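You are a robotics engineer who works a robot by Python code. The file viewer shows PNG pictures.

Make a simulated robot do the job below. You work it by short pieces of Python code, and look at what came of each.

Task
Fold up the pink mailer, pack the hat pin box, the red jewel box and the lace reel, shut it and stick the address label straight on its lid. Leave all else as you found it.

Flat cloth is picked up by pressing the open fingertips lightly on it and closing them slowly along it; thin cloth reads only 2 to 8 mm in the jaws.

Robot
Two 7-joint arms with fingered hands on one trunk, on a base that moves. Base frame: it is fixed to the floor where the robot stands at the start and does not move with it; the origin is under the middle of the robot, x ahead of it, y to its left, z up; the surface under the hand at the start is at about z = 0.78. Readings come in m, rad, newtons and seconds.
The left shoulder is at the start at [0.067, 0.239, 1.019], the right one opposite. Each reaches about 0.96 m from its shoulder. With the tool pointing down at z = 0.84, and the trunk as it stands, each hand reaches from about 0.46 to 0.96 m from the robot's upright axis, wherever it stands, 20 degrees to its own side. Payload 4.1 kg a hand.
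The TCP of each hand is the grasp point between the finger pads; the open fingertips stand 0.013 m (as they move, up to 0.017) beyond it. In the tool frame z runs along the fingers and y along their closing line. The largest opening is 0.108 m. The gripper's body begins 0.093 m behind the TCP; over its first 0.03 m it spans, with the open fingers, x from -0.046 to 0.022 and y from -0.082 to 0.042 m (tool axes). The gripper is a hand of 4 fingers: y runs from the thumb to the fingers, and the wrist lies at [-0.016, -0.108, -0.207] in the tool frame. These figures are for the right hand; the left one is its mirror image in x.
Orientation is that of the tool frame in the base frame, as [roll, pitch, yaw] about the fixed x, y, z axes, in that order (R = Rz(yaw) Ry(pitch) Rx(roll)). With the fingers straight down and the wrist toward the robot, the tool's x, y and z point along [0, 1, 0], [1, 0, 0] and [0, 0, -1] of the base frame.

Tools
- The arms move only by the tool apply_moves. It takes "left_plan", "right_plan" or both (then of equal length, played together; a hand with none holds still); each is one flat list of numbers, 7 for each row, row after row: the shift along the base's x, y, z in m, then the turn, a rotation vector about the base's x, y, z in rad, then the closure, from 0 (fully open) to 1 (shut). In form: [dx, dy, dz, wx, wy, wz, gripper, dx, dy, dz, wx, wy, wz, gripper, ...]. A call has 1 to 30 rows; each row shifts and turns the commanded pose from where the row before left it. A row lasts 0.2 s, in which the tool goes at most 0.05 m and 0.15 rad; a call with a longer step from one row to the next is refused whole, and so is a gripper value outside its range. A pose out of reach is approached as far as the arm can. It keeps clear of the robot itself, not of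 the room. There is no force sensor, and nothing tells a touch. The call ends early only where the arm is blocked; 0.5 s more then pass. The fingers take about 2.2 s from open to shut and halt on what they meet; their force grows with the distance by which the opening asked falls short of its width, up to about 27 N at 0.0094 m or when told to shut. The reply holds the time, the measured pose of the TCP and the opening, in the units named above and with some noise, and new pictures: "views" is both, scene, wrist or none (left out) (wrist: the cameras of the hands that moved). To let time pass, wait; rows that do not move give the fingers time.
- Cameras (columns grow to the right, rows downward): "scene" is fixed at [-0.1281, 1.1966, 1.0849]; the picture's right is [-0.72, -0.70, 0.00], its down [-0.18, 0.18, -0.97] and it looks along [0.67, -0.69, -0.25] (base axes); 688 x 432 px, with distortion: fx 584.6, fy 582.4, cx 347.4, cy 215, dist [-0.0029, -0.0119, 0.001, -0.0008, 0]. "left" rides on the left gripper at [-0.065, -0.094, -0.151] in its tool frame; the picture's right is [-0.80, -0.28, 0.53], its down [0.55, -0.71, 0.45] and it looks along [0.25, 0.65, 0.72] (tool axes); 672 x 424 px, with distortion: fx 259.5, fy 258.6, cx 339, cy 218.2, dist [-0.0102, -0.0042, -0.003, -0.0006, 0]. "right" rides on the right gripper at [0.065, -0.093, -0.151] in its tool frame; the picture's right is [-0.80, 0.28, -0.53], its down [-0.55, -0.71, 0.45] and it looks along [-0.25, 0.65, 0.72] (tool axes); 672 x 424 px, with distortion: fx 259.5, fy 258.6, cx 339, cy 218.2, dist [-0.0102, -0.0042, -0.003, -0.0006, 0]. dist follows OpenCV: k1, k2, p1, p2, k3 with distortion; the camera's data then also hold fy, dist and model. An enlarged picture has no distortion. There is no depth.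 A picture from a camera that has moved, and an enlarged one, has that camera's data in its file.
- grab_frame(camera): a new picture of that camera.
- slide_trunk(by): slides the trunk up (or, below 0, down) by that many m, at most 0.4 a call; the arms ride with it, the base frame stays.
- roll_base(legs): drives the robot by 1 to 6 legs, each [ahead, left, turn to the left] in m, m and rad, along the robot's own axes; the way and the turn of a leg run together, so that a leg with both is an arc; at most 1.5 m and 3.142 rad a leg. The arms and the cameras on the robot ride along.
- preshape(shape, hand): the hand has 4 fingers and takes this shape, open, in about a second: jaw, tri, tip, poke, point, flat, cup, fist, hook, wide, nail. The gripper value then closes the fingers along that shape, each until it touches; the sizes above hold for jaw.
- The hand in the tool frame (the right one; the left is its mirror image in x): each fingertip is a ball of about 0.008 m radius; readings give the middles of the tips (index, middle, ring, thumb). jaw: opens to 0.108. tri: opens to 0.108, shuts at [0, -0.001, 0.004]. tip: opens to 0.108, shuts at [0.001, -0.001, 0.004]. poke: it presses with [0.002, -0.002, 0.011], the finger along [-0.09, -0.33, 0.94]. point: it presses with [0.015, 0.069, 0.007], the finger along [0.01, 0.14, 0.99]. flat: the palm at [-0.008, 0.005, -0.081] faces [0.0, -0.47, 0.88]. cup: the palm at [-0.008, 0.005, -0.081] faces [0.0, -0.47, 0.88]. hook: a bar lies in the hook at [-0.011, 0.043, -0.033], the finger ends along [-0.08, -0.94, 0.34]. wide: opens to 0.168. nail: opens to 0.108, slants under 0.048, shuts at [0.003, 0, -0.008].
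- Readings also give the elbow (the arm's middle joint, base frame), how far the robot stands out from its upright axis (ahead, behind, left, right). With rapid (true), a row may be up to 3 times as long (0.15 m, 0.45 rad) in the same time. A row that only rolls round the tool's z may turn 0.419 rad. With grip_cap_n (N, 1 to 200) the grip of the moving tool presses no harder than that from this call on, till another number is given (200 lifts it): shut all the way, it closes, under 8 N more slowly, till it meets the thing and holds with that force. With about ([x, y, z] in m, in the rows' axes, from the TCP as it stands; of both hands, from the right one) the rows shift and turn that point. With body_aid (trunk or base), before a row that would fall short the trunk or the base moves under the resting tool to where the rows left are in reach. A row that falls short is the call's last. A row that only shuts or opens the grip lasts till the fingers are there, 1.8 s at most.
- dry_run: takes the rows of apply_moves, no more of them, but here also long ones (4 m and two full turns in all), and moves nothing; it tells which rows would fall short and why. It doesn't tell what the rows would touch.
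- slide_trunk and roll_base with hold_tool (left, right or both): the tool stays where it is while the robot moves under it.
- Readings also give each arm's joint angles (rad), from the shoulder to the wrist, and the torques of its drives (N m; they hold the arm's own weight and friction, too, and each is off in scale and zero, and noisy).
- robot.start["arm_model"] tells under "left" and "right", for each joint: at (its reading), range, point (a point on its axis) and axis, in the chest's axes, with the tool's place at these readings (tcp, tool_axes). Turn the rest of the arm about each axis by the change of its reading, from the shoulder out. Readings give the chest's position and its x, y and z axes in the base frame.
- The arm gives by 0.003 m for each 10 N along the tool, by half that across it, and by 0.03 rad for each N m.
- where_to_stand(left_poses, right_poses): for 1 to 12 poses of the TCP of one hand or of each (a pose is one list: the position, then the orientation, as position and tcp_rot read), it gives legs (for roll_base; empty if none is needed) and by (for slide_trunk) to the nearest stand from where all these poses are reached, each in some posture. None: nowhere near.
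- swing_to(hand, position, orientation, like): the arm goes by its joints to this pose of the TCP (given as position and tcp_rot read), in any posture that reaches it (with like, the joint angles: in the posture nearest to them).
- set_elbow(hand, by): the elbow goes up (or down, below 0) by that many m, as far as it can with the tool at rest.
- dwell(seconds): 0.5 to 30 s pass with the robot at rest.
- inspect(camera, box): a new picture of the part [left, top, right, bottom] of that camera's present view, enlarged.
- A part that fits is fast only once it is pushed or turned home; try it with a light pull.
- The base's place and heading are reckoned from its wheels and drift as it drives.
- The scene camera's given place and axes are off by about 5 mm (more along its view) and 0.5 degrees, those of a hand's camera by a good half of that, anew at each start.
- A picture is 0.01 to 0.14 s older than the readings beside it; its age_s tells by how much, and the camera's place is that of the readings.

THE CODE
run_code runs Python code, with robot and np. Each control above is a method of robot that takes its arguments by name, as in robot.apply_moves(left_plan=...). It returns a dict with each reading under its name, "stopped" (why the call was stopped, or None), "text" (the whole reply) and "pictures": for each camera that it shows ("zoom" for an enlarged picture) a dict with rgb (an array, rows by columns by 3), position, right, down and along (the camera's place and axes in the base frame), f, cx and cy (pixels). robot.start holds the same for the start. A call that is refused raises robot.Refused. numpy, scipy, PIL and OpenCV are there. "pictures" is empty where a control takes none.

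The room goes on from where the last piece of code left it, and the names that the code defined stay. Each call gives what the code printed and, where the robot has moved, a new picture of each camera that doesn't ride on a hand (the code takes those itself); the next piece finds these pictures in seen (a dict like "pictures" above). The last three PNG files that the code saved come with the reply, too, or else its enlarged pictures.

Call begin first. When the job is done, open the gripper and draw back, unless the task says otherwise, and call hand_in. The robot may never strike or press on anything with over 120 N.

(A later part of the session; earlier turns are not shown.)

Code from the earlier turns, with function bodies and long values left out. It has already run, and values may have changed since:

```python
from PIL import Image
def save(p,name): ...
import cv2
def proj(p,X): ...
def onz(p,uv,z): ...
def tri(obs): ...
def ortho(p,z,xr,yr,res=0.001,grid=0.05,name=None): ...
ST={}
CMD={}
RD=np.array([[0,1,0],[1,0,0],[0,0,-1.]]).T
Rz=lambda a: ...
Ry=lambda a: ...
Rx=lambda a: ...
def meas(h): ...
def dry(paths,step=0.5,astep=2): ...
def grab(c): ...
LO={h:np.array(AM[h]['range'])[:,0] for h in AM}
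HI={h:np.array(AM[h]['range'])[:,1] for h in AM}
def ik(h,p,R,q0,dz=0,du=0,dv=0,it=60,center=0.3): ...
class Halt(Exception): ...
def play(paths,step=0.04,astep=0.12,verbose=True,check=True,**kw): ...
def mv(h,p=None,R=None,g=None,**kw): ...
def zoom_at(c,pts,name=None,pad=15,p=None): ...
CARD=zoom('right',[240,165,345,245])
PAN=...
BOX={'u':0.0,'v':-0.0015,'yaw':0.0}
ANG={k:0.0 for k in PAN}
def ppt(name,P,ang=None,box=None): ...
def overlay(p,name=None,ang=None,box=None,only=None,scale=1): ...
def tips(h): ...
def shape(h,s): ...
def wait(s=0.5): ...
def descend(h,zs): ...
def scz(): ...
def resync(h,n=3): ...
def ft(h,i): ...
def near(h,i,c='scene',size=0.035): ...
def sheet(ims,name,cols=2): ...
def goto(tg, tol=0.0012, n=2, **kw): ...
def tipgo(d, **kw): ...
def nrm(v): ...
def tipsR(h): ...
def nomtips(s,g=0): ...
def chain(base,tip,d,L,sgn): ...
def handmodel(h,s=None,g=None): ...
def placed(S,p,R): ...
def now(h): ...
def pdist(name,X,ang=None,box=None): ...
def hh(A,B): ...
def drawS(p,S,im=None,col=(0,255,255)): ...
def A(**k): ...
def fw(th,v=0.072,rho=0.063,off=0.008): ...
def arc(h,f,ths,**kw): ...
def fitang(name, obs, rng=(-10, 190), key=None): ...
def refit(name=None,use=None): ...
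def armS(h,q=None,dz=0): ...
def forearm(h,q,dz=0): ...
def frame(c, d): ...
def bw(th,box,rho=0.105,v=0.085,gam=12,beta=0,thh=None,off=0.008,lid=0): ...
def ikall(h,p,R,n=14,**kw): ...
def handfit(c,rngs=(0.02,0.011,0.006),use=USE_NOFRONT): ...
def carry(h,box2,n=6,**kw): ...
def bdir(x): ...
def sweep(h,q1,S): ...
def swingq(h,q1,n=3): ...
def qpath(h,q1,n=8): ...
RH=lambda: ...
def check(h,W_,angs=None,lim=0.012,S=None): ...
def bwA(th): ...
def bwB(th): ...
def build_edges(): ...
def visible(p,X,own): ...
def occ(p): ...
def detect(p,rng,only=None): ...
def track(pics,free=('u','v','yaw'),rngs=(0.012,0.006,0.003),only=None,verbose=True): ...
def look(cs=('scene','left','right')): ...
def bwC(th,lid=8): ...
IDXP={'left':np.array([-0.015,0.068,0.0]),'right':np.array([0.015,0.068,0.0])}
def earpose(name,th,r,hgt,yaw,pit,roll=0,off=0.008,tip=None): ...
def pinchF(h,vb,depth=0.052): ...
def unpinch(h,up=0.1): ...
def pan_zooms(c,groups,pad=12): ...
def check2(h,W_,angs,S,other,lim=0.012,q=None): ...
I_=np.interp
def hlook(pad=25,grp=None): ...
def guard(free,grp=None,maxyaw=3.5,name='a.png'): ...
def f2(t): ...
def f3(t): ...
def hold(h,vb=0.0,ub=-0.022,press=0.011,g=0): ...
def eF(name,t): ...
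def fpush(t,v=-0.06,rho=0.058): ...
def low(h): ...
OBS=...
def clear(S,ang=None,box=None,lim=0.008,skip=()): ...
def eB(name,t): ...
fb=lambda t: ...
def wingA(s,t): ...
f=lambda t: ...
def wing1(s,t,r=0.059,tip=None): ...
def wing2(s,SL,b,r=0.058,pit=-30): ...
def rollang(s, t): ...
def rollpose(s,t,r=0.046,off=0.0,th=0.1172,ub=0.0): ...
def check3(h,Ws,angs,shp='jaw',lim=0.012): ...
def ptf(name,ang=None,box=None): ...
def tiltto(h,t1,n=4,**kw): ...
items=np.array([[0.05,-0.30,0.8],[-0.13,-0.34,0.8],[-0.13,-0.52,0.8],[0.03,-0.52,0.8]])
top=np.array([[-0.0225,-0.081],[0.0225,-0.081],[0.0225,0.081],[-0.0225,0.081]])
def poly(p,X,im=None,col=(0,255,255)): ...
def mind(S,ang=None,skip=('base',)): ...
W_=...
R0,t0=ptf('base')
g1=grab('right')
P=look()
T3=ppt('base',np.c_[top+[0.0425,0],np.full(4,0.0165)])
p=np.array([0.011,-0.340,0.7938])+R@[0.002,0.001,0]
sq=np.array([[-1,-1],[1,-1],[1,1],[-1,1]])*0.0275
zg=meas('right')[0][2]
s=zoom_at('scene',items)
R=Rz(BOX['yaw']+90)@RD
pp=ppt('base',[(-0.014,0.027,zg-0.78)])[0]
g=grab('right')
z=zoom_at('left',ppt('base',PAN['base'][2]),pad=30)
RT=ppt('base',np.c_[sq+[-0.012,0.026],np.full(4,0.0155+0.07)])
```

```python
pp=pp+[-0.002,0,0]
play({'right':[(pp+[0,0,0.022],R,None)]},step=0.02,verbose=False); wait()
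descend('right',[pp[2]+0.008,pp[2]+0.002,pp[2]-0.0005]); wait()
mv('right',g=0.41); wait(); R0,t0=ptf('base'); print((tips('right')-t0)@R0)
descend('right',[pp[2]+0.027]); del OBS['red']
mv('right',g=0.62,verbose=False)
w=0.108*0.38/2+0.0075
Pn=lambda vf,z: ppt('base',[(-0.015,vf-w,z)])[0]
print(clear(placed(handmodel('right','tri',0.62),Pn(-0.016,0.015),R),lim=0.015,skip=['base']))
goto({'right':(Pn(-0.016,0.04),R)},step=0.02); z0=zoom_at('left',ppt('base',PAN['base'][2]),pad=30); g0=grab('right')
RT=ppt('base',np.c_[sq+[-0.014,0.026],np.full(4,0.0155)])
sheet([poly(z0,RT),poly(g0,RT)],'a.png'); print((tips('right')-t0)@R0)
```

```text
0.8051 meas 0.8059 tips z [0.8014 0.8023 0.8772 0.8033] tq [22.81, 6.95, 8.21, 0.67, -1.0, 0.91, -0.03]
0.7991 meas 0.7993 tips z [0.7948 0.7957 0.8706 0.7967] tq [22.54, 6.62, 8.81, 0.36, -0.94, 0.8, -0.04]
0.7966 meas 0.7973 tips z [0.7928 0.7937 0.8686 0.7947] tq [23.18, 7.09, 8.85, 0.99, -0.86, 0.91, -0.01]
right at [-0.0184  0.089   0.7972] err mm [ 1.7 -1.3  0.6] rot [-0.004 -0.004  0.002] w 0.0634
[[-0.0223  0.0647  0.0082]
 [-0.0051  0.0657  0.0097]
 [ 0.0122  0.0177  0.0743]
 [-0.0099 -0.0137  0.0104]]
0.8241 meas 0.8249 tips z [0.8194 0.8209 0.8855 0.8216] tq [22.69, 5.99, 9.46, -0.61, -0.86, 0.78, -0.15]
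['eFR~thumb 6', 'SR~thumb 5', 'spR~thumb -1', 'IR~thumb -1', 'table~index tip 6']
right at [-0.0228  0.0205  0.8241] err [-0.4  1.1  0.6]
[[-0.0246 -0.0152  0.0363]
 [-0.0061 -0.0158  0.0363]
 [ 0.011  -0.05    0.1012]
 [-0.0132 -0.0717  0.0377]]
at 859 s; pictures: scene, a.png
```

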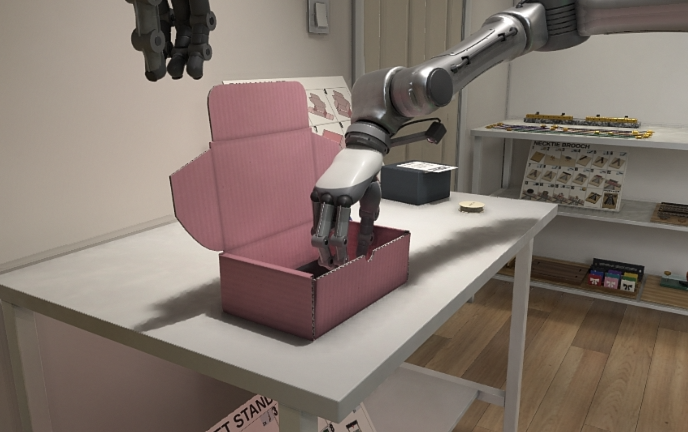

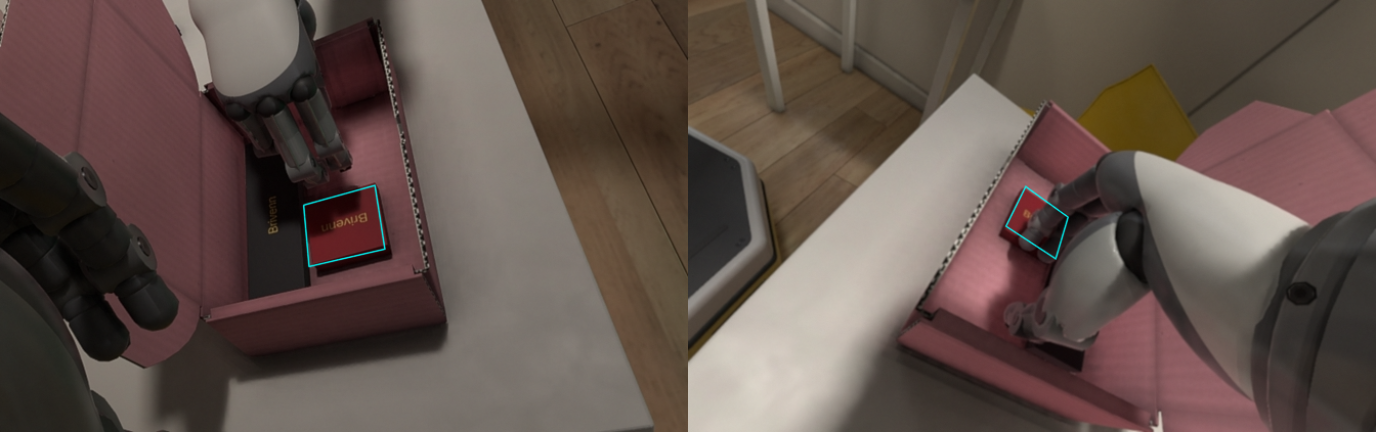

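```python
w=0.108*0.27/2+0.0075
mv('right',Pn(-0.0155,0.04),R,g=0.73,verbose=False); wait()
print(clear(placed(handmodel('right','tri',0.73),Pn(-0.0155,0.015),R),lim=0.015,skip=['base']))
play({'right':[(Pn(-0.0155,0.0155),R,None)]},step=0.012); 
play({'right':[(Pn(0.004,0.0155),R,None)]},step=0.006); wait(); print((tips('right')-t0)@R0)
play({'right':[(Pn(-0.004,0.02),R,None),(Pn(-0.004,0.13),R,None),([-0.03,-0.2,0.95],Rz(55)@RD,None)]},step=0.035); wait()
z0=zoom_at('left',ppt('base',PAN['base'][2]),pad=30)
RT=ppt('base',np.c_[sq+[-0.014,0.043],np.full(4,0.0155)])
sheet([poly(z0,RT)],'a.png',cols=1)
OBS['red']=(ppt('base',[(-0.014,0.043,0.008)])[0],(0.0275,0.0275,0.008),BOX['yaw']); OBS['pin']=(ppt('base',[(0.042,0,0.008)])[0],(0.0225,0.081,0.0085),BOX['yaw'])
for yaw in (60,70,80,90):
  for vb in (-0.034,-0.04):
    R=Rz(BOX['yaw']+yaw)@RD; print(yaw,vb,clear(placed(handmodel('right','tri',0.43),ppt('base',[(-0.016,vb,0.0125)])[0],R),lim=0.008,skip=['base']))
```

```text
['eFR~thumb 14', 'SR~thumb 15', 'spR~thumb 9', 'IR~thumb 8', 'table~index tip 6']
right at [-0.0233  0.0243  0.8008] err mm [-1.1 -1.6  1.8] rot [ 0.004 -0.    -0.003] w 0.0272
right at [-0.0213  0.0439  0.8   ] err mm [-0.1 -1.4  1. ] rot [ 0.005 -0.002 -0.005] w 0.028
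[[-0.0239  0.0025  0.0111]
 [-0.0052  0.0025  0.0124]
 [ 0.0126 -0.0269  0.0759]
 [-0.0145 -0.0426  0.0137]]
right at [-0.0292 -0.1991  0.9487] err mm [ 0.8  0.9 -1.3] rot [ 0.002 -0.002 -0.003] w 0.0278
60 -0.034 ['table~index tip 4', '!red~index -0', '!pin~middle -3']
60 -0.04 ['spR~thumb 5', 'IR~thumb 5', 'table~index tip 4', '!red~index 4', '!pin~middle -3']
70 -0.034 ['IR~thumb 7', 'table~index tip 4', '!red~index -2', '!pin~middle 3']
70 -0.04 ['eFR~thumb 6', 'SR~thumb 8', 'spR~thumb 2', 'IR~thumb 1', 'table~index tip 4', '!red~index 2', '!pin~middle 3']
80 -0.034 ['spR~thumb 6', 'IR~thumb 6', 'table~index tip 4', '!red~index -2', '!pin~middle 10']
80 -0.04 ['eFR~thumb 5', 'SR~thumb 6', 'spR~thumb 0', 'IR~thumb -0', 'table~index tip 4', '!red~index 2', '!pin~middle 10']
90 -0.034 ['spR~thumb 6', 'IR~thumb 5', 'table~index tip 4', '!red~index -1', '!pin~middle 17']
90 -0.04 ['eFR~thumb 6', 'SR~thumb 5', 'spR~thumb 0', 'IR~thumb -1', 'table~index tip 4', '!red~index 3', '!pin~middle 17']
at 867 s; pictures: scene, a.png
```

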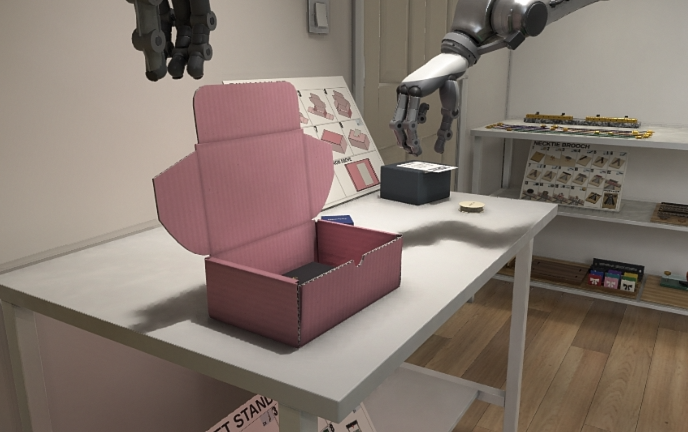

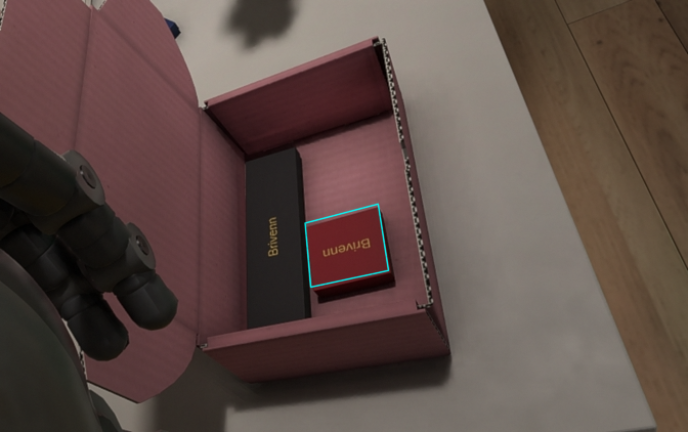

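```python
BOX['v']+=0.017
P=look()
track(P+[occ(z0)],free=('u','v','yaw','B','lid'),rngs=(0.008,0.005,0.003),only=['SR','SL','flL','flR','tuck','F'])
def orthobox(p,z,name=None,res=0.0004):
    us=np.arange(0.09,-0.09,-res); vs=np.arange(0.125,-0.125,-res); V,U=np.meshgrid(vs,us)
    X=ppt('base',np.stack([U.ravel(),V.ravel(),np.full(U.size,z)],1)); uv=proj(p,X).astype(np.float32).reshape(len(us),len(vs),2)
    im=cv2.remap(p['rgb'],uv[...,0],uv[...,1],cv2.INTER_CUBIC).copy(); im=np.clip(255*(im/255.)**0.7,0,255).astype(np.uint8); ov=im.copy()
    for x in np.arange(-0.08,0.081,0.02): r=int((0.09-x)/res); cv2.line(ov,(0,r),(im.shape[1],r),(0,255,255),1); cv2.putText(im,'%.2f'%x,(0,r-2),0,0.4,(255,255,0),1)
    for y in np.arange(-0.12,0.121,0.02): c=int((0.125-y)/res); cv2.line(ov,(c,0),(c,im.shape[0]),(0,255,255),1); cv2.putText(im,'%.2f'%y,(c+2,10),0,0.4,(255,255,0),1)
    im=cv2.addWeighted(im,0.75,ov,0.25,0)
    if name: Image.fromarray(im).save(name)
    return im
Image.fromarray(np.hstack([orthobox(z0,0.0155),orthobox(P[2],0.0155)])).save('a.png')
del OBS['red']
shape('right','point')
R=Rz(BOX['yaw']+88)@Ry(3)@Rx(-5)@RD
W_=[(ppt('base',[(-0.014,v,z)])[0]-R@IDXP['right'],R) for v,z in [(-0.018,0.13),(-0.018,0.05),(-0.018,0.0115),(0.011,0.0115)]]
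check('right',W_,S=handmodel('right','point',0),lim=0.012)
```

```text
n 373 med 1.01 {'u': -0.0029, 'v': 0.0843, 'yaw': -3.4, 'B': 86.7, 'lid': -2.7} {'tuck': 83, 'SR': 35, 'F': 27, 'flL': 80, 'flR': 85, 'SL': 58}
0 [-0.0094 -0.0018  0.9184] e0.000 m0.67 [] index~index 217
1 [-0.0094 -0.0018  0.8384] e0.000 m0.72 [] palm~index 257
2 [-0.0094 -0.0018  0.7999] e0.000 m0.75 ['base~index tip 3', 'base~index 12', 'eBR~middle 9', 'eBR~ring 6', 'eFR~thumb 7', 'SR~middle tip 8', 'SR~middle 9', 'SR~ring tip 10', 'SR~ring 6', 'SR~thumb 1', 'spR~middle tip 2', 'spR~middle 3', 'spR~ring tip 6', 'spR~ring -0', 'spR~thumb -4', 'IR~middle tip 2', 'IR~middle 2', 'IR~ring tip 6', 'IR~ring -1', 'IR~thumb -4', 'table~index tip 7'] palm~index 281
3 [-0.0077  0.0272  0.7999] e0.000 m0.80 ['base~index tip 3', 'base~index 12', 'table~index tip 7'] palm~index 259
at 869 s; pictures: scene, a.png
```

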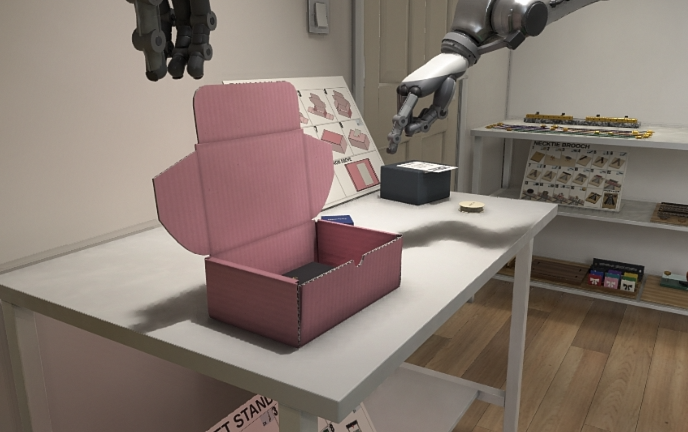

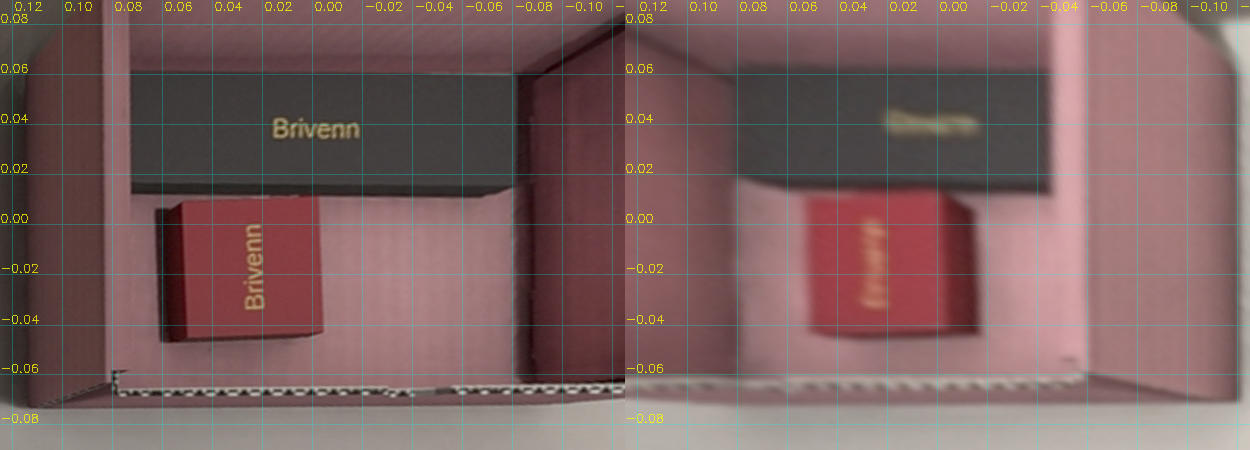

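```python
ANG.update(B=85.3,lid=-1)
S=handmodel('right','point',0); res=[]
for yaw in (45,60,75,90):
  for pit in (5,10,15,20,25):
    for roll in (-20,-10,0,10):
        R=Rz(BOX['yaw']+yaw)@Ry(pit)@Rx(roll)@RD
        Wp=[ppt('base',[(-0.016,v,0.0115)])[0]-R@IDXP['right'] for v in (-0.017,0.011)]
        res.append((round(min(mind(placed(S,p,R)) for p in Wp),4),yaw,pit,roll))
print(sorted(res)[::-1][:12])
```

```text
[(np.float64(0.0309), 90, 25, -10), (np.float64(0.0286), 90, 25, 0), (np.float64(0.0281), 75, 25, -10), (np.float64(0.0264), 75, 25, -20), (np.float64(0.024), 90, 25, -20), (np.float64(0.0239), 90, 20, -10), (np.float64(0.0238), 75, 20, -20), (np.float64(0.0233), 60, 25, -10), (np.float64(0.0232), 90, 20, -20), (np.float64(0.0229), 75, 25, 0), (np.float64(0.022), 90, 20, 0), (np.float64(0.0213), 75, 20, -10)]
at 869 s; pictures: none, as the robot has not moved
```

```python
R=Rz(BOX['yaw']+80)@Ry(16)@Rx(-12)@RD
W_=[(ppt('base',[(-0.0165,v,z)])[0]-R@IDXP['right'],R) for v,z in [(-0.02,0.13),(-0.02,0.05),(-0.02,0.011),(0.0105,0.011)]]
check('right',W_,S=S,lim=0.012)
play({'right':[(W_[0][0]+[-0.02,-0.03,0.02],R,0.0),(*W_[0],None)]},verbose=False)
goto({'right':W_[1]},step=0.025); play({'right':[(*W_[2],None)]},step=0.015); wait()
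R0,t0=ptf('base'); print((tips('right')[0]-t0)@R0)
play({'right':[(*W_[3],None)]},step=0.007); wait(); print((tips('right')[0]-t0)@R0)
play({'right':[(W_[3][0]-[0,0.01,0],R,None),(W_[3][0]+[-0.01,-0.02,0.13],R,None),([-0.03,-0.2,0.95],Rz(55)@RD,None)]},step=0.035); wait()
P=look(); z0=zoom_at('left',ppt('base',PAN['base'][2]),pad=30)
track(P+[occ(z0)],free=('u','v','yaw'),rngs=(0.008,0.005,0.003),only=['SR','SL','flL','flR','tuck','F'])
Image.fromarray(np.hstack([orthobox(z0,0.0155),orthobox(P[2],0.0155)])).save('a.png')
```

```text
0 [-0.0212 -0.0008  0.9352] e0.000 m0.60 [] palm~index 199
1 [-0.0212 -0.0008  0.8552] e0.000 m0.63 [] palm~index 236
2 [-0.0212 -0.0008  0.8162] e0.000 m0.67 ['base~index tip 3', 'base~index 11', 'table~index tip 6'] forearm~index 253
3 [-0.0194  0.0296  0.8162] e0.000 m0.72 ['base~index tip 3', 'base~index 11', 'table~index tip 6'] forearm~index 223
right at [-0.0208 -0.0007  0.8562] err [0.4 0.2 1. ]
right at [-0.0213 -0.0012  0.817 ] err mm [-0.1 -0.3  0.8] rot [-0.002  0.001  0.003] w 0.1038
[-0.0167 -0.0201  0.0132]
right at [-0.0227  0.0298  0.818 ] err mm [-3.2  0.2  1.8] rot [-0.002  0.003  0.003] w 0.1038
[-0.0195  0.0103  0.014 ]
right at [-0.0288 -0.2028  0.9519] err mm [ 1.2 -2.8  1.9] rot [ 0.001  0.    -0.001] w 0.1038
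n 349 med 1.06 {'u': -0.0044, 'v': 0.0854, 'yaw': -3.3} {'tuck': 83, 'SR': 31, 'F': 21, 'flL': 82, 'flR': 72, 'SL': 57}
at 881 s; pictures: scene, a.png
```

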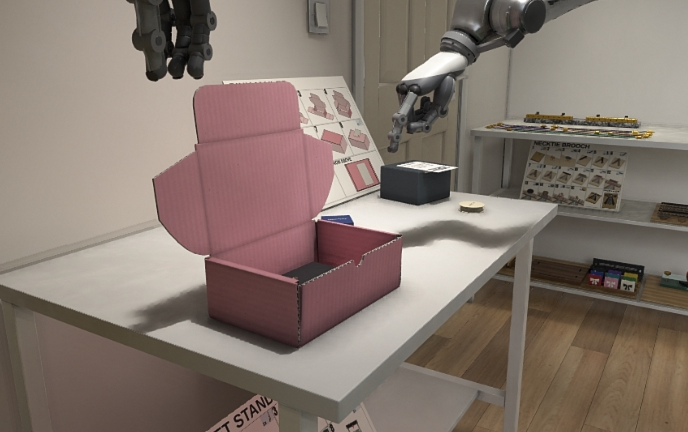

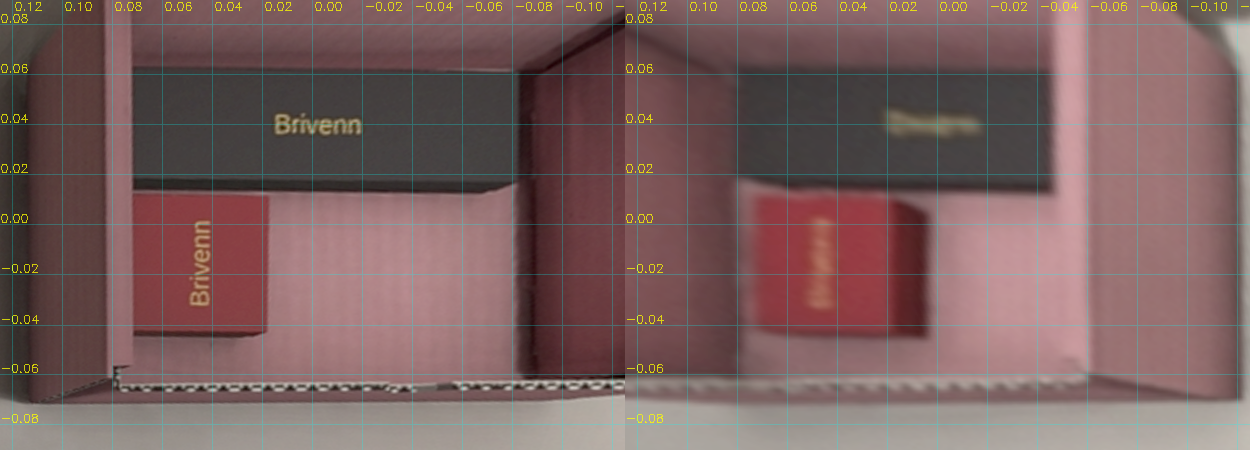

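```python
OBS['red']=(ppt('base',[(-0.0155,0.0455,0.008)])[0],(0.0275,0.0275,0.008),BOX['yaw']); OBS['pin']=(ppt('base',[(0.04,0,0.008)])[0],(0.0225,0.081,0.0085),BOX['yaw'])
shape('right','tri')
DISP=np.array([[0.02,-0.45,0.86],[0.02,-0.56,0.86],[0.2,-0.45,0.86],[0.2,-0.6,0.86],[0.06,-0.44,0.78]])
goto({'right':(np.array([0.0,-0.56,0.97]),Rz(5)@RD)}); low('right')
L1=grab('right'); L1z=zoom_at('right',DISP,p=L1); LS=zoom_at('scene',DISP,pad=8)
goto({'right':(np.array([0.11,-0.50,0.97]),Rz(60)@RD)}); low('right')
L2=grab('right'); L2z=zoom_at('right',DISP,p=L2)
save(L1z,'a.png'); save(L2z,'b.png'); save(LS,'c.png')
```

```text
right at [-0.0002 -0.5612  0.9679] err [-0.2 -1.2 -2.1]
right elbow [-0.4444 -0.5978  1.2601] lowest arm part over table 1.086 [1.475, 1.702, -1.696, 1.789, 1.545, -0.634, 0.394]
right at [ 0.1098 -0.4999  0.9701] err [-0.2  0.1  0.1]
right elbow [-0.2589 -0.497   1.2007] lowest arm part over table 1.089 [1.403, 1.121, -1.292, 0.766, 2.258, -1.333, -1.159]
at 892 s; pictures: scene, a.png, b.png, c.png
```

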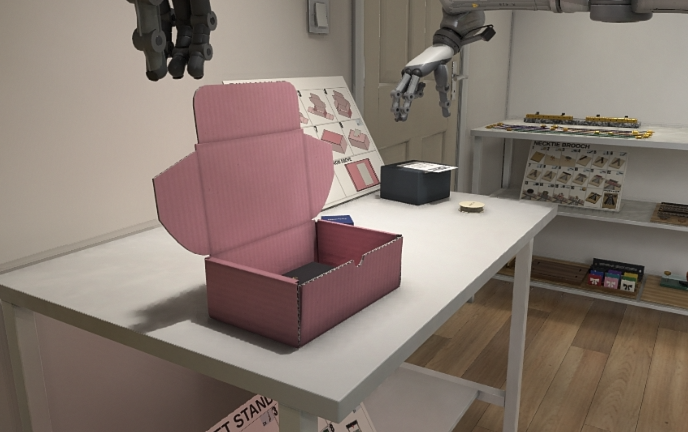

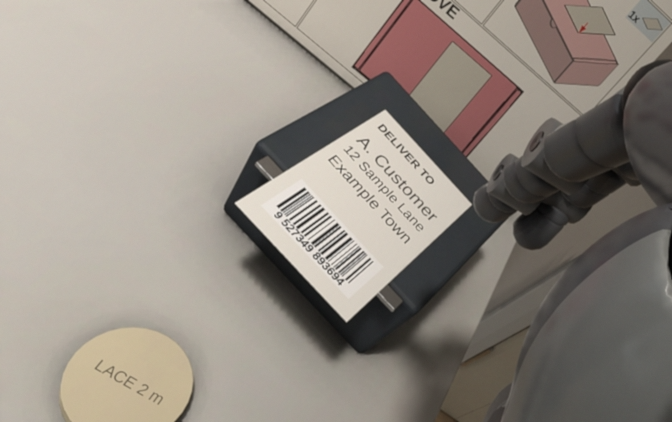

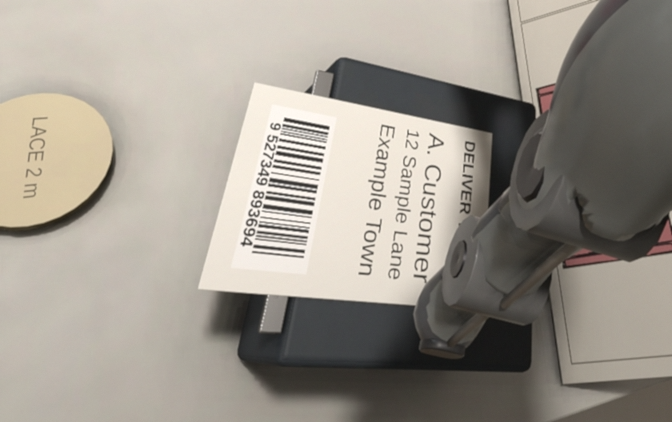

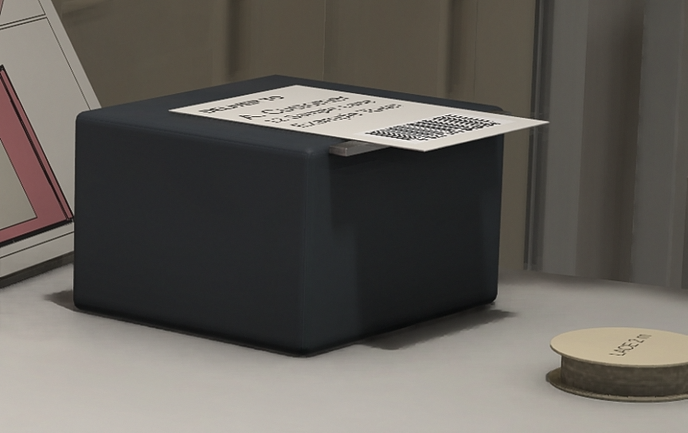

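```python
cs={'NL':[(236,203),(254,82),(424,151)],'NR':[(346,322),(198,290),(548,121)],'FL':[(385,110),(492,133),(168,110)],'barL':[(256,162),(317,70),(347,150)]}
LC={}
for k,v in cs.items():
    LC[k]=tri([(L1z,v[0]),(L2z,v[1]),(LS,v[2])])[0]; print(k,tri([(L1z,v[0]),(L2z,v[1]),(LS,v[2])]),tri([(L1z,v[0]),(L2z,v[1])])[0])
print('barR',tri([(L1z,(392,311)),(L2z,(260,331))]))
print('FR',onz(LS,[(284,85)],LC['FL'][2]))
print('reel',tri([(L1z,(127,385)),(LS,(625,343))]),onz(L1z,[(127,385)],0.7935))
a=ortho(L1z,LC['NL'][2],(0.02,0.22),(-0.6,-0.42),res=0.0004,grid=0.02); b=ortho(L2z,LC['NL'][2],(0.02,0.22),(-0.6,-0.42),res=0.0004,grid=0.02)
Image.fromarray(np.hstack([a,b])).save('a.png')
```

```text
NL (array([ 0.0632, -0.4669,  0.8555]), [array([-1.8, -2. ]), array([0.5, 2.5]), array([1.4, 0.1])]) [ 0.062  -0.4675  0.8578]
NR (array([ 0.0471, -0.5414,  0.8555]), [array([-0.1, -2.4]), array([1.1, 0.9]), array([3.4, 1.2])]) [ 0.0466 -0.5416  0.8552]
FL (array([ 0.1752, -0.4915,  0.8557]), [array([-0.5, -1.9]), array([-0.6,  1.9]), array([0.6, 0.5])]) [ 0.1751 -0.4915  0.8555]
barL (array([ 0.0894, -0.4604,  0.8544]), [array([-0.9, -1.4]), array([-0.3,  1.6]), array([0.4, 0. ])]) [ 0.089  -0.4606  0.8552]
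barR (array([ 0.0684, -0.5584,  0.8523]), [array([-0.9, -1.5]), array([-1.1,  2.8])])
FR [[ 0.1632 -0.563   0.8557]]
reel (array([-0.0092, -0.4807,  0.7932]), [array([ 2.7, -5.5]), array([7.4, 2.4])]) [[-0.0119 -0.4815  0.7935]]
at 892 s; pictures: a.png
```

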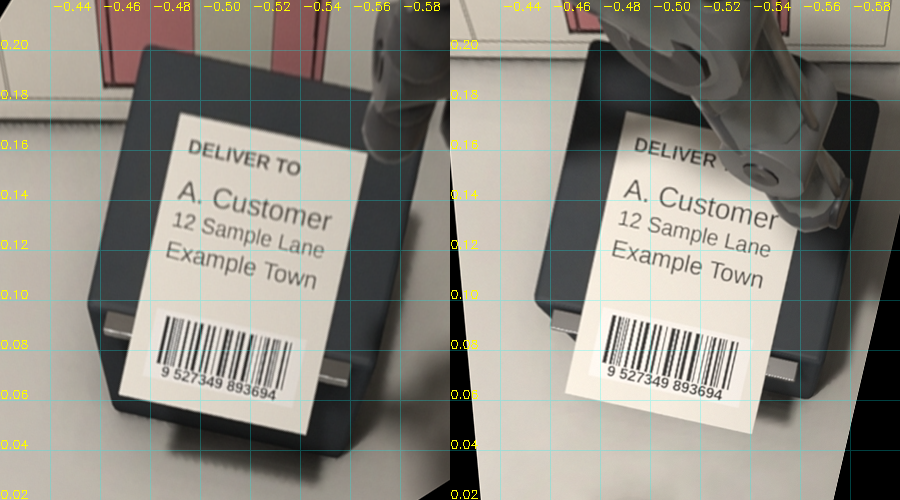

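```python
OBS['disp']=((0.1355,-0.5215,0.8175),(0.058,0.06,0.038),-12.2); OBS['label']=((0.111,-0.516,0.8555),(0.0575,0.038,0.001),-12.2)
R=Rz(85)@RD; p=np.array([-0.011,-0.4815,0.793])+R@[0.001,0.001,0]
check('right',[(p+[0,0,0.17],R),(p+[0,0,0.08],R),(p+[0,0,0.03],R),(p,R)],S=handmodel('right','tri',0.28),lim=0.02)
play({'right':[(p+[0,0,0.17],R,0.28)]},verbose=False); goto({'right':(p+[0,0,0.03],R)},step=0.03); low('right')
g=grab('right'); s=zoom_at('scene',items); th=np.linspace(0,2*np.pi,24,endpoint=False); circ=np.c_[np.cos(th),np.sin(th),0*th]*0.0275
sheet([poly(g,circ+[-0.011,-0.4815,0.7935]),poly(s,circ+[-0.011,-0.4815,0.7935])],'a.png'); print(tips('right'))
```

```text
0 [-0.0119 -0.4804  0.963 ] e0.000 m0.49 [] index~index 673
1 [-0.0119 -0.4804  0.873 ] e0.000 m0.50 [] index~index 692
2 [-0.0119 -0.4804  0.823 ] e0.000 m0.51 [] index~index 706
3 [-0.0119 -0.4804  0.793 ] e0.000 m0.51 ['table~index tip 1', '!reel~thumb 9'] index~index 716
right at [-0.0121 -0.4808  0.8226] err [-0.2 -0.4 -0.4]
right elbow [-0.3263 -0.5585  1.1618] lowest arm part over table 0.941 [1.164, 1.302, -1.395, 1.241, 2.398, -1.183, -1.55]
[[-0.0163 -0.4338  0.8184]
 [ 0.0023 -0.4363  0.8184]
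 [ 0.0132 -0.4909  0.8831]
 [-0.011  -0.5266  0.8198]]
at 896 s; pictures: scene, a.png
```

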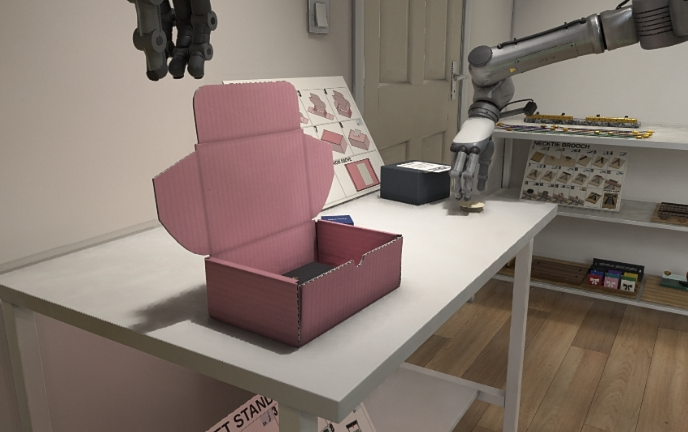

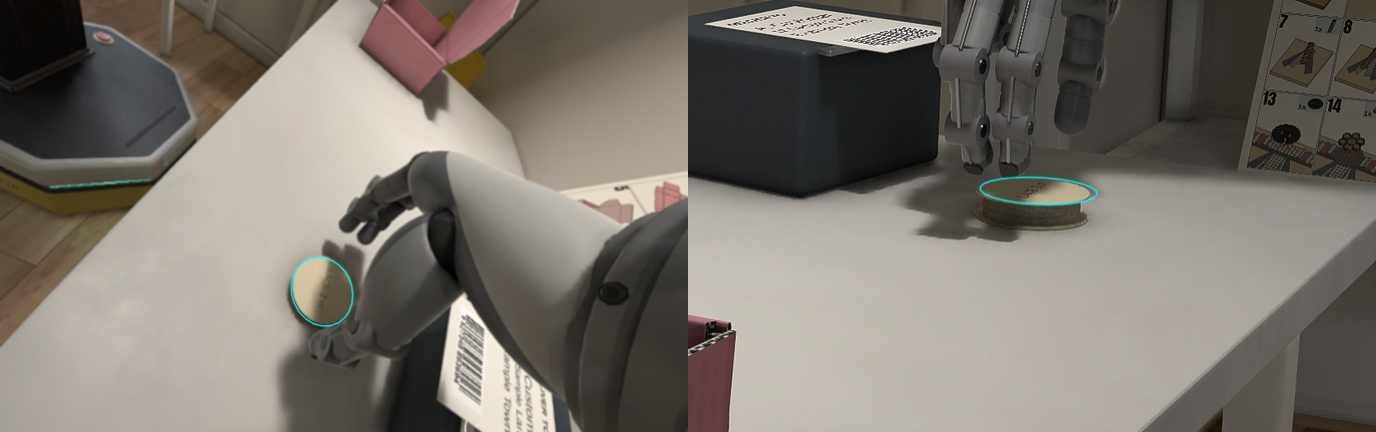

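```python
descend('right',[0.803,0.7935]); wait()
play({'right':[(None,None,0.45),(None,None,0.72)]},grip_cap_n=10); wait(); print(tips('right'),ST['right_grip_width']); zg=meas('right')[0][2]
descend('right',[0.80,0.81,0.825]); wait(); print(ST['right_grip_width'])
s=zoom_at('scene',items)
if ST['right_grip_width']<0.04: raise Halt('lost')
del OBS['reel']
R=Rz(BOX['yaw']+88)@RD; pp=ppt('base',[(-0.017,-0.0345,zg-0.78)])[0]
print(clear(placed(handmodel('right','tri',0.44),pp,R),lim=0.015,skip=['base']))
play({'right':[(CMD['right'][0]+[-0.02,0.03,0.04],None,None),([-0.04,-0.35,0.925],R,None),(pp+[-0.005,0,0.12],R,None)]},step=0.035,verbose=False)
goto({'right':(pp+[0,0,0.07],R)},step=0.02); low('right')
g=grab('right'); z=zoom_at('left',ppt('base',PAN['base'][2]),pad=30)
RT=ppt('base',circ+[-0.016,-0.0355,0.0135+0.07])
sheet([s['rgb'],poly(g,RT),poly(z,RT)],'a.png')
```

```text
0.8030 meas 0.8029 tips z [0.7987 0.7987 0.8634 0.8001] tq [18.64, 12.63, 7.75, -0.68, -0.12, -0.08, -0.05]
0.7935 meas 0.7931 tips z [0.789  0.7891 0.8535 0.7902] tq [18.27, 12.23, 7.85, -0.79, -0.28, 0.05, -0.15]
right at [-0.0108 -0.4797  0.792 ] err mm [ 1.1  0.7 -1.5] rot [-0.003  0.    -0.001] w 0.0485
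[[-0.0176 -0.447   0.7881]
 [ 0.0009 -0.4485  0.7887]
 [ 0.0162 -0.4857  0.8629]
 [-0.0105 -0.5112  0.7887]] 0.0484
0.8000 meas 0.7996 tips z [0.7954 0.796  0.8702 0.796 ] tq [18.63, 12.15, 7.82, -0.76, -0.11, -0.08, -0.09]
0.8100 meas 0.8102 tips z [0.8059 0.8066 0.8808 0.8066] tq [19.35, 12.51, 8.01, -1.0, -0.07, 0.03, -0.09]
0.8250 meas 0.8241 tips z [0.8198 0.8205 0.8947 0.8205] tq [19.08, 11.65, 8.52, -0.6, 0.08, -0.04, -0.11]
0.0481
['eFR~thumb 10', 'SR~thumb 11', 'spR~thumb 6', 'IR~thumb 5', 'table~index tip 4', '!pin~middle 15', '!red~index 0']
right at [-0.0239  0.0517  0.866 ] err [-0.5 -0.2  0.2]
right elbow [-0.1759 -0.3447  1.1997] lowest arm part over table 0.984 [1.588, 0.677, -1.644, 1.765, 1.742, -0.562, -0.166]
at 911 s; pictures: scene, a.png
```

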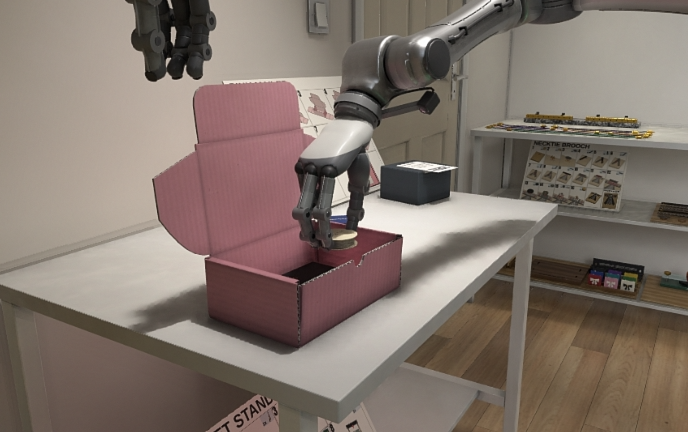

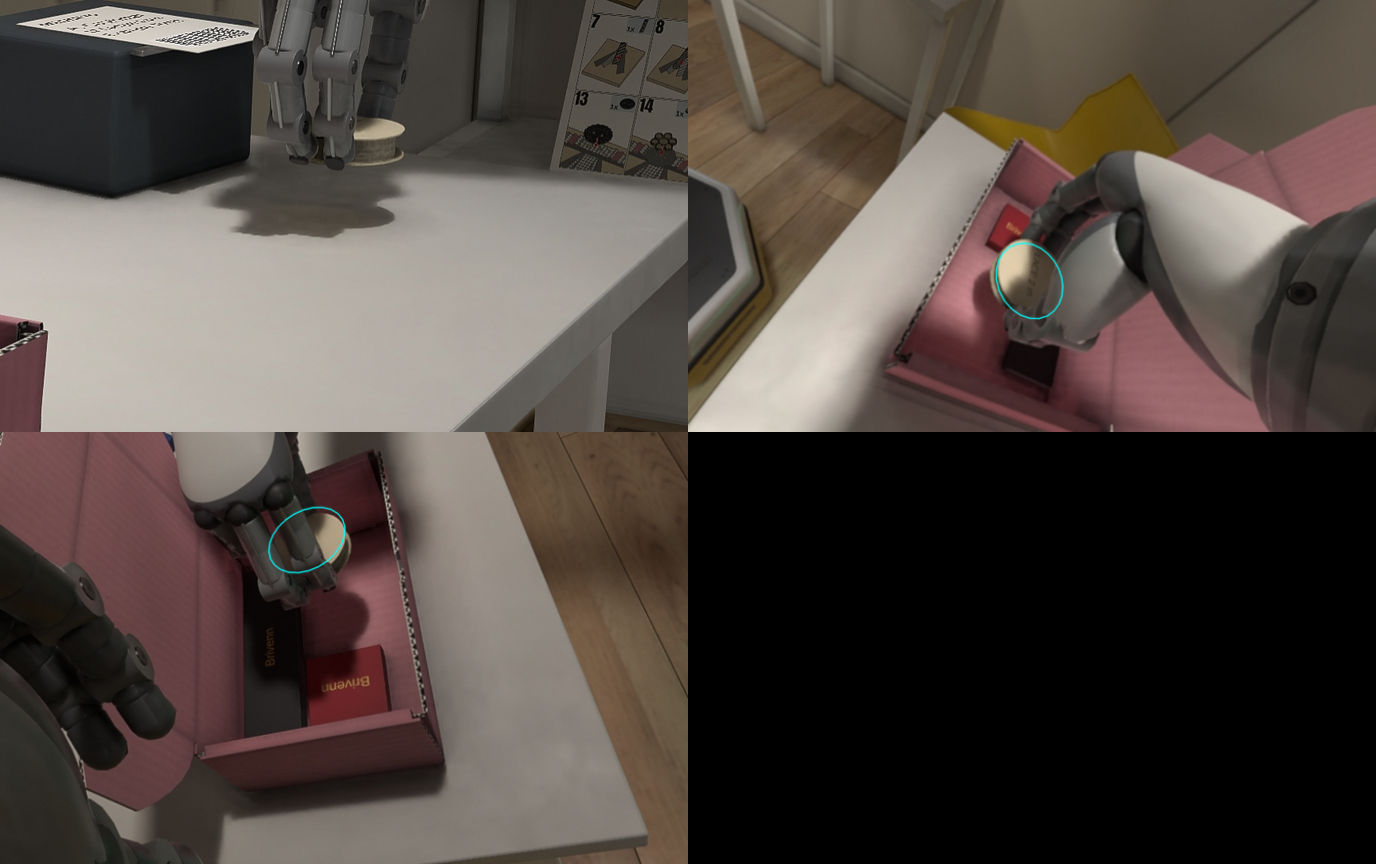

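```python
pp=pp+[0.003,-0.001,0]
play({'right':[(pp+[0,0,0.022],R,None)]},step=0.02,verbose=False); wait()
descend('right',[pp[2]+0.008,pp[2]+0.002,pp[2]-0.0003]); wait()
mv('right',g=0.44); wait(); R0,t0=ptf('base'); print((tips('right')-t0)@R0)
descend('right',[pp[2]+0.008,pp[2]+0.025])
play({'right':[(pp+[0,0,0.12],R,None),([-0.04,-0.17,0.95],Rz(60)@RD,None)]},step=0.035); wait()
P=look(); z0=zoom_at('left',ppt('base',PAN['base'][2]),pad=30)
track(P+[occ(z0)],free=('u','v','yaw'),rngs=(0.008,0.005,0.003),only=['SR','SL','flL','flR','tuck','F'])
Image.fromarray(np.hstack([orthobox(z0,0.0145),orthobox(P[2],0.0145)])).save('a.png'); save(z0,'b.png'); save(CARD,'c.png')
```

```text
0.8038 meas 0.8054 tips z [0.8014 0.802  0.8759 0.8015] tq [23.31, 6.79, 8.55, 0.26, -1.02, 0.89, -0.12]
0.7978 meas 0.7987 tips z [0.7947 0.7953 0.8692 0.7948] tq [22.54, 6.46, 8.75, 0.42, -1.05, 0.99, 0.02]
0.7955 meas 0.7965 tips z [0.7925 0.7931 0.867  0.7926] tq [22.64, 6.28, 8.61, -0.08, -1.09, 0.85, -0.09]
right at [-0.0193  0.0507  0.7961] err mm [ 1.1 -0.2  0.6] rot [ 0.006  0.003 -0.005] w 0.0607
[[-0.0198  0.0019  0.009 ]
 [-0.0021  0.0033  0.0092]
 [ 0.0141 -0.045   0.0727]
 [-0.01   -0.0736  0.0093]]
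0.8038 meas 0.8039 tips z [0.8003 0.8005 0.8641 0.8006] tq [22.42, 6.33, 9.31, -0.14, -0.89, 0.84, -0.06]
0.8208 meas 0.8215 tips z [0.8179 0.8181 0.8816 0.8182] tq [22.14, 6.13, 9.38, 0.39, -0.82, 0.75, -0.09]
right at [-0.0399 -0.1689  0.9505] err mm [0.1 1.1 0.5] rot [0.007 0.003 0.   ] w 0.0604
n 367 med 1.24 {'u': -0.0038, 'v': 0.0847, 'yaw': -3.4} {'tuck': 104, 'SR': 34, 'F': 19, 'flL': 87, 'flR': 61, 'SL': 59}
at 921 s; pictures: scene, a.png, b.png, c.png
```

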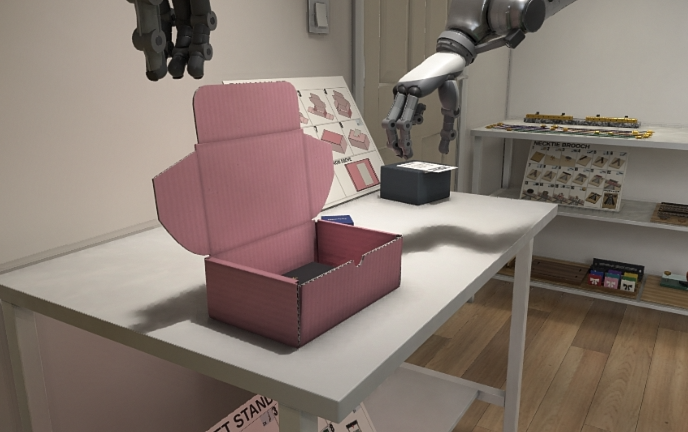

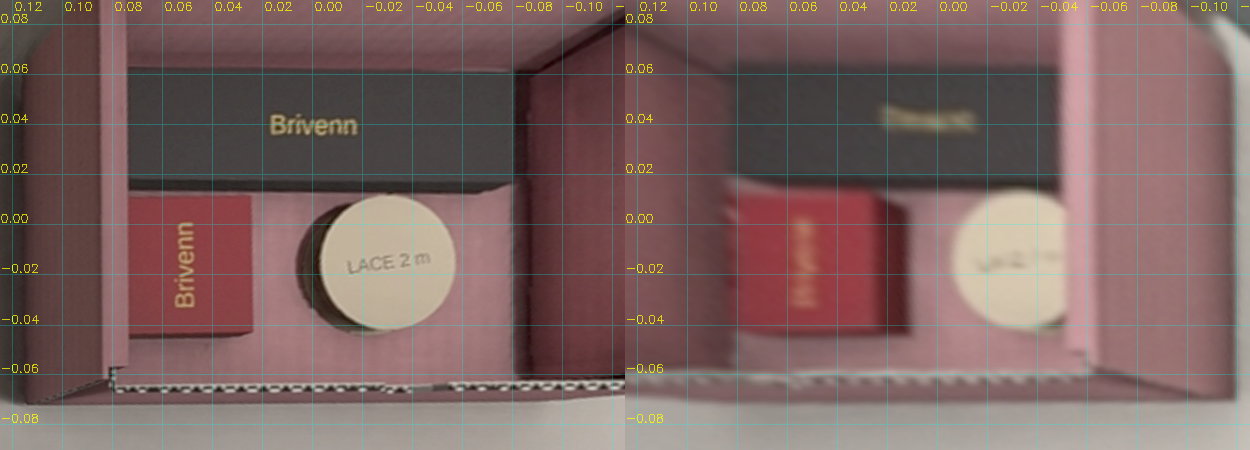

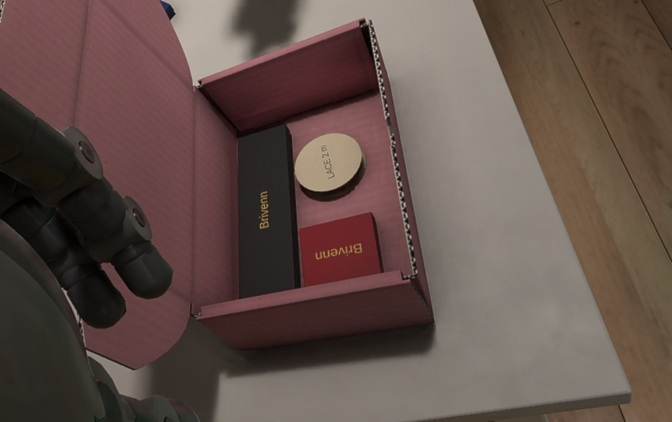

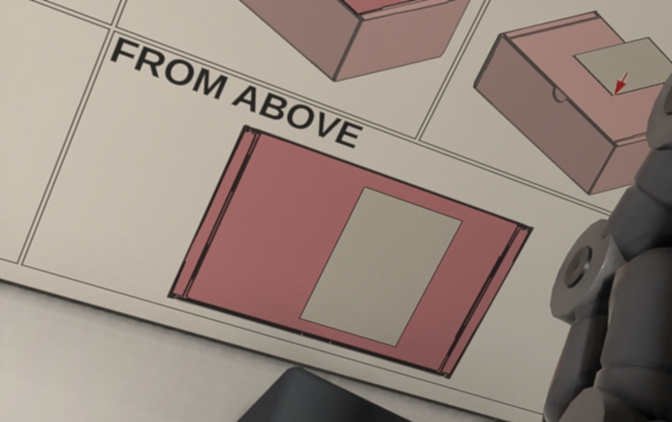

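```python
OBS['red']=(ppt('base',[(-0.0155,0.0515,0.008)])[0],(0.0275,0.0275,0.008),BOX['yaw'])
track(P+[occ(z0)],free=('B','lid','tuck','flL','flR'),rngs=(0.005,0.003),only=['flL','flR','tuck'])
RHOLD=Rz(BOX['yaw']+88)@Ry(-1)@RD; PHOLD=ppt('base',[(-0.016,-0.0305,0.012)])[0]
SH=placed(handmodel('right','tri',0.41),PHOLD,RHOLD); print(clear(SH,lim=0.015,skip=['base']))
qh=ik('right',PHOLD,RHOLD,ST['right_joint angles'],center=0)[0]; SH=np.vstack([SH,forearm('right',qh)])
def tuckpose(phi,r=0.046,vb=0.035,dl=None,lid=None):
    a=A(tuck=phi,**({} if lid is None else {'lid':lid})); P_=ppt('tuck',[(0.2778+r,vb,-0.0015)],a)[0]
    dl=I_(phi,[0,6,25,50,75,100],[0,18,22,12,-3,-18]) if dl is None else dl
    R=Rz(BOX['yaw'])@Ry(90-a['B']-a['lid']-phi-dl)@RD
    return P_-R@np.array([0.003,-0.002,0.003]),R
q=ik('left',*tuckpose(0),ST['left_joint angles'],center=0.2)[0]
for phi in (0,6,15,25,40,55,70,85,100):
    p,R=tuckpose(phi); q,e,m,el=ik('left',p,R,q,center=0.05); X=np.vstack([placed(handmodel('left','jaw',0.97),p,R),forearm('left',q)])
    print(phi,p,'e%.3f m%.2f'%(e,m),el,q,clear(X,A(tuck=phi),lim=0.015,skip=['tuck']),hh(X,SH),clear(SH,A(tuck=phi),lim=0.02,skip=[k for k in PAN if k!='tuck'])[:1])
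```

```text
n 254 med 1.17 {'B': 85.1, 'lid': -0.9, 'tuck': 0.8, 'flL': 2.4, 'flR': -0.5} {'tuck': 105, 'flR': 59, 'flL': 85}
['eFR~thumb 13', 'SR~thumb 14', 'spR~thumb 8', 'IR~thumb 7', 'table~index tip 4', '!pin~middle 13', '!red~index 2']
0 [0.095  0.1109 1.0371] e0.224 m0.00 [-0.2884  0.2115  1.4601] [ 2.4407  0.5403 -2.5656  1.5959 -0.025   0.3062  3.002 ] [] thumb tip~palm 138 ['table~index tip 4']
6 [0.0888 0.1113 1.038 ] e0.000 m0.51 [-0.2467  0.4038  1.331 ] [ 1.9346  0.9815 -2.0387  2.0066  0.6284 -0.8969  1.9094] [] camera~forearm 114 ['table~index tip 4']
15 [0.081  0.1118 1.0375] e0.000 m0.43 [-0.2393  0.4463  1.239 ] [ 1.6027  1.0314 -1.7097  2.0882  0.3253 -1.1521  1.8533] [] camera~forearm 89 ['table~index tip 4']
25 [0.0724 0.1123 1.0356] e0.000 m0.40 [-0.2416  0.4622  1.1603] [ 1.3438  1.0052 -1.5295  2.1177 -0.0191 -1.2891  1.8265] [] camera~forearm 64 ['table~index tip 4']
40 [0.0612 0.1129 1.03  ] e0.000 m0.40 [-0.2529  0.467   1.0913] [ 1.1322  0.9542 -1.3901  2.1106 -0.294  -1.335   1.7682] [] camera~forearm 52 ['table~index tip 4']
55 [0.0518 0.1135 1.0219] e0.000 m0.44 [-0.2725  0.4648  1.0271] [ 0.9434  0.8877 -1.2645  2.0689 -0.5511 -1.3069  1.7197] [] camera~forearm 48 ['table~index tip 4']
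70 [0.0448 0.1139 1.0117] e0.000 m0.50 [-0.2961  0.4579  0.9749] [ 0.7915  0.8202 -1.1537  2.0137 -0.7592 -1.2347  1.6987] [] camera~forearm 52 ['tuck~forearm 18']
85 [0.0408 0.1141 1.0001] e0.000 m0.58 [-0.3207  0.4477  0.9328] [ 0.6687  0.754  -1.0602  1.9363 -0.9723 -1.1437  1.7372] [] camera~forearm 61 ['tuck~wrist 14']
100 [0.0398 0.1142 0.9878] e0.000 m0.67 [-0.3409  0.436   0.9026] [ 0.5815  0.6953 -0.986   1.8407 -1.1913 -1.0661  1.8393] [] thumb~palm 60 ['tuck~wrist 7']
at 921 s; pictures: none, as the robot has not moved
```

```python
play({'right':[(PHOLD+[-0.01,-0.02,0.13],RHOLD,0.41),(PHOLD+[0,0,0.1],RHOLD,None)]},verbose=False)
goto({'right':(PHOLD+[0,0,0.03],RHOLD)},step=0.025); R0,t0=ptf('base'); print((tips('right')-t0)@R0)
descend('right',[0.805,0.797,0.7885]); wait(); print((tips('right')-t0)@R0); low('right')
p,R=tuckpose(0,dl=12)
print(dry({'left':[([0.03,0.22,1.12],Rz(-35)@Ry(-5)@RD,0.6),(p+[0,0,0.07],R,0.6)]}))
```

```text
right at [-0.0222  0.0546  0.8245] err [-0.7 -0.6 -1. ]
[[-0.0241  0.0087  0.0371]
 [-0.0063  0.0084  0.0374]
 [ 0.0103 -0.0413  0.101 ]
 [-0.014  -0.0702  0.0369]]
0.8050 meas 0.8039 tips z [0.8001 0.8003 0.864  0.7998] tq [22.53, 6.47, 9.36, 0.41, -1.0, 0.95, -0.04]
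0.7970 meas 0.7972 tips z [0.7934 0.7936 0.8573 0.7931] tq [21.32, 6.64, 7.97, 0.64, -0.92, 0.52, -0.06]
0.7885 meas 0.7957 tips z [0.792  0.7924 0.856  0.7919] tq [15.25, 4.99, 2.77, -1.81, -1.02, -0.44, -0.38]
[[-0.024   0.0094  0.0084]
 [-0.0062  0.0091  0.0088]
 [ 0.0099 -0.0408  0.0724]
 [-0.0143 -0.0706  0.0084]]
right elbow [-0.1713 -0.332   1.1514] lowest arm part over table 0.912 [1.459, 0.606, -1.684, 1.681, 1.632, -0.478, -0.194]
left hand would fall short: row 2 (row 2: joint 5, 6, 7 at its end (1 is at the shoulder); short by 0.052 m and 0.227 rad; another posture of the arm reaches the last pose; with body_aid the robot looks for a place from which the rows are in reach)
at 928 s; pictures: scene
```

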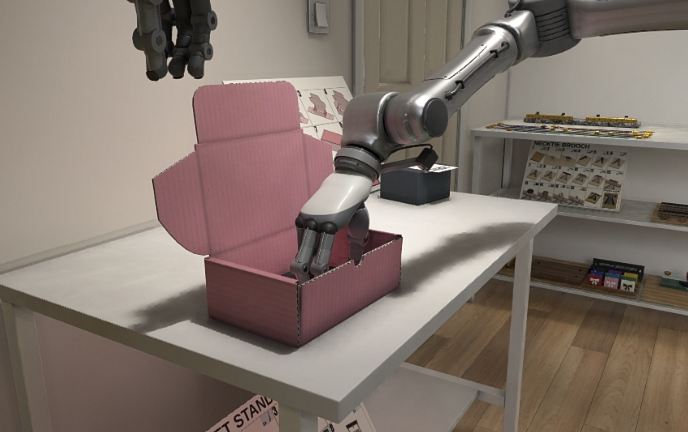

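```python
print(ST['left_joint angles'],LO['left'],HI['left'])
p1=np.array([0.0,0.30,1.10]); R1=Rz(-5)@Ry(-15)@RD
q1,e,m,el=ik('left',p1,R1,[1.6,1.03,-1.71,2.09,0.33,-1.15,1.85],center=0.1); print(q1,e,m,el)
qpath('left',q1)
```

```text
[1.93, 1.4, -2.077, 1.51, -0.49, 0.983, 1.934] [-1.1519 -0.4014 -2.5656  0.0349 -2.8623 -2.0071 -3.002 ] [2.9671 2.5656 2.5656 2.5133 2.8623 2.0071 3.002 ]
[ 1.5657  1.5684 -1.4782  2.2575  0.9224 -0.9254  1.2663] 1.7972913712430467e-16 0.2558143149417953 [-0.4044  0.5661  1.2761]
at 928 s; pictures: none, as the robot has not moved
```

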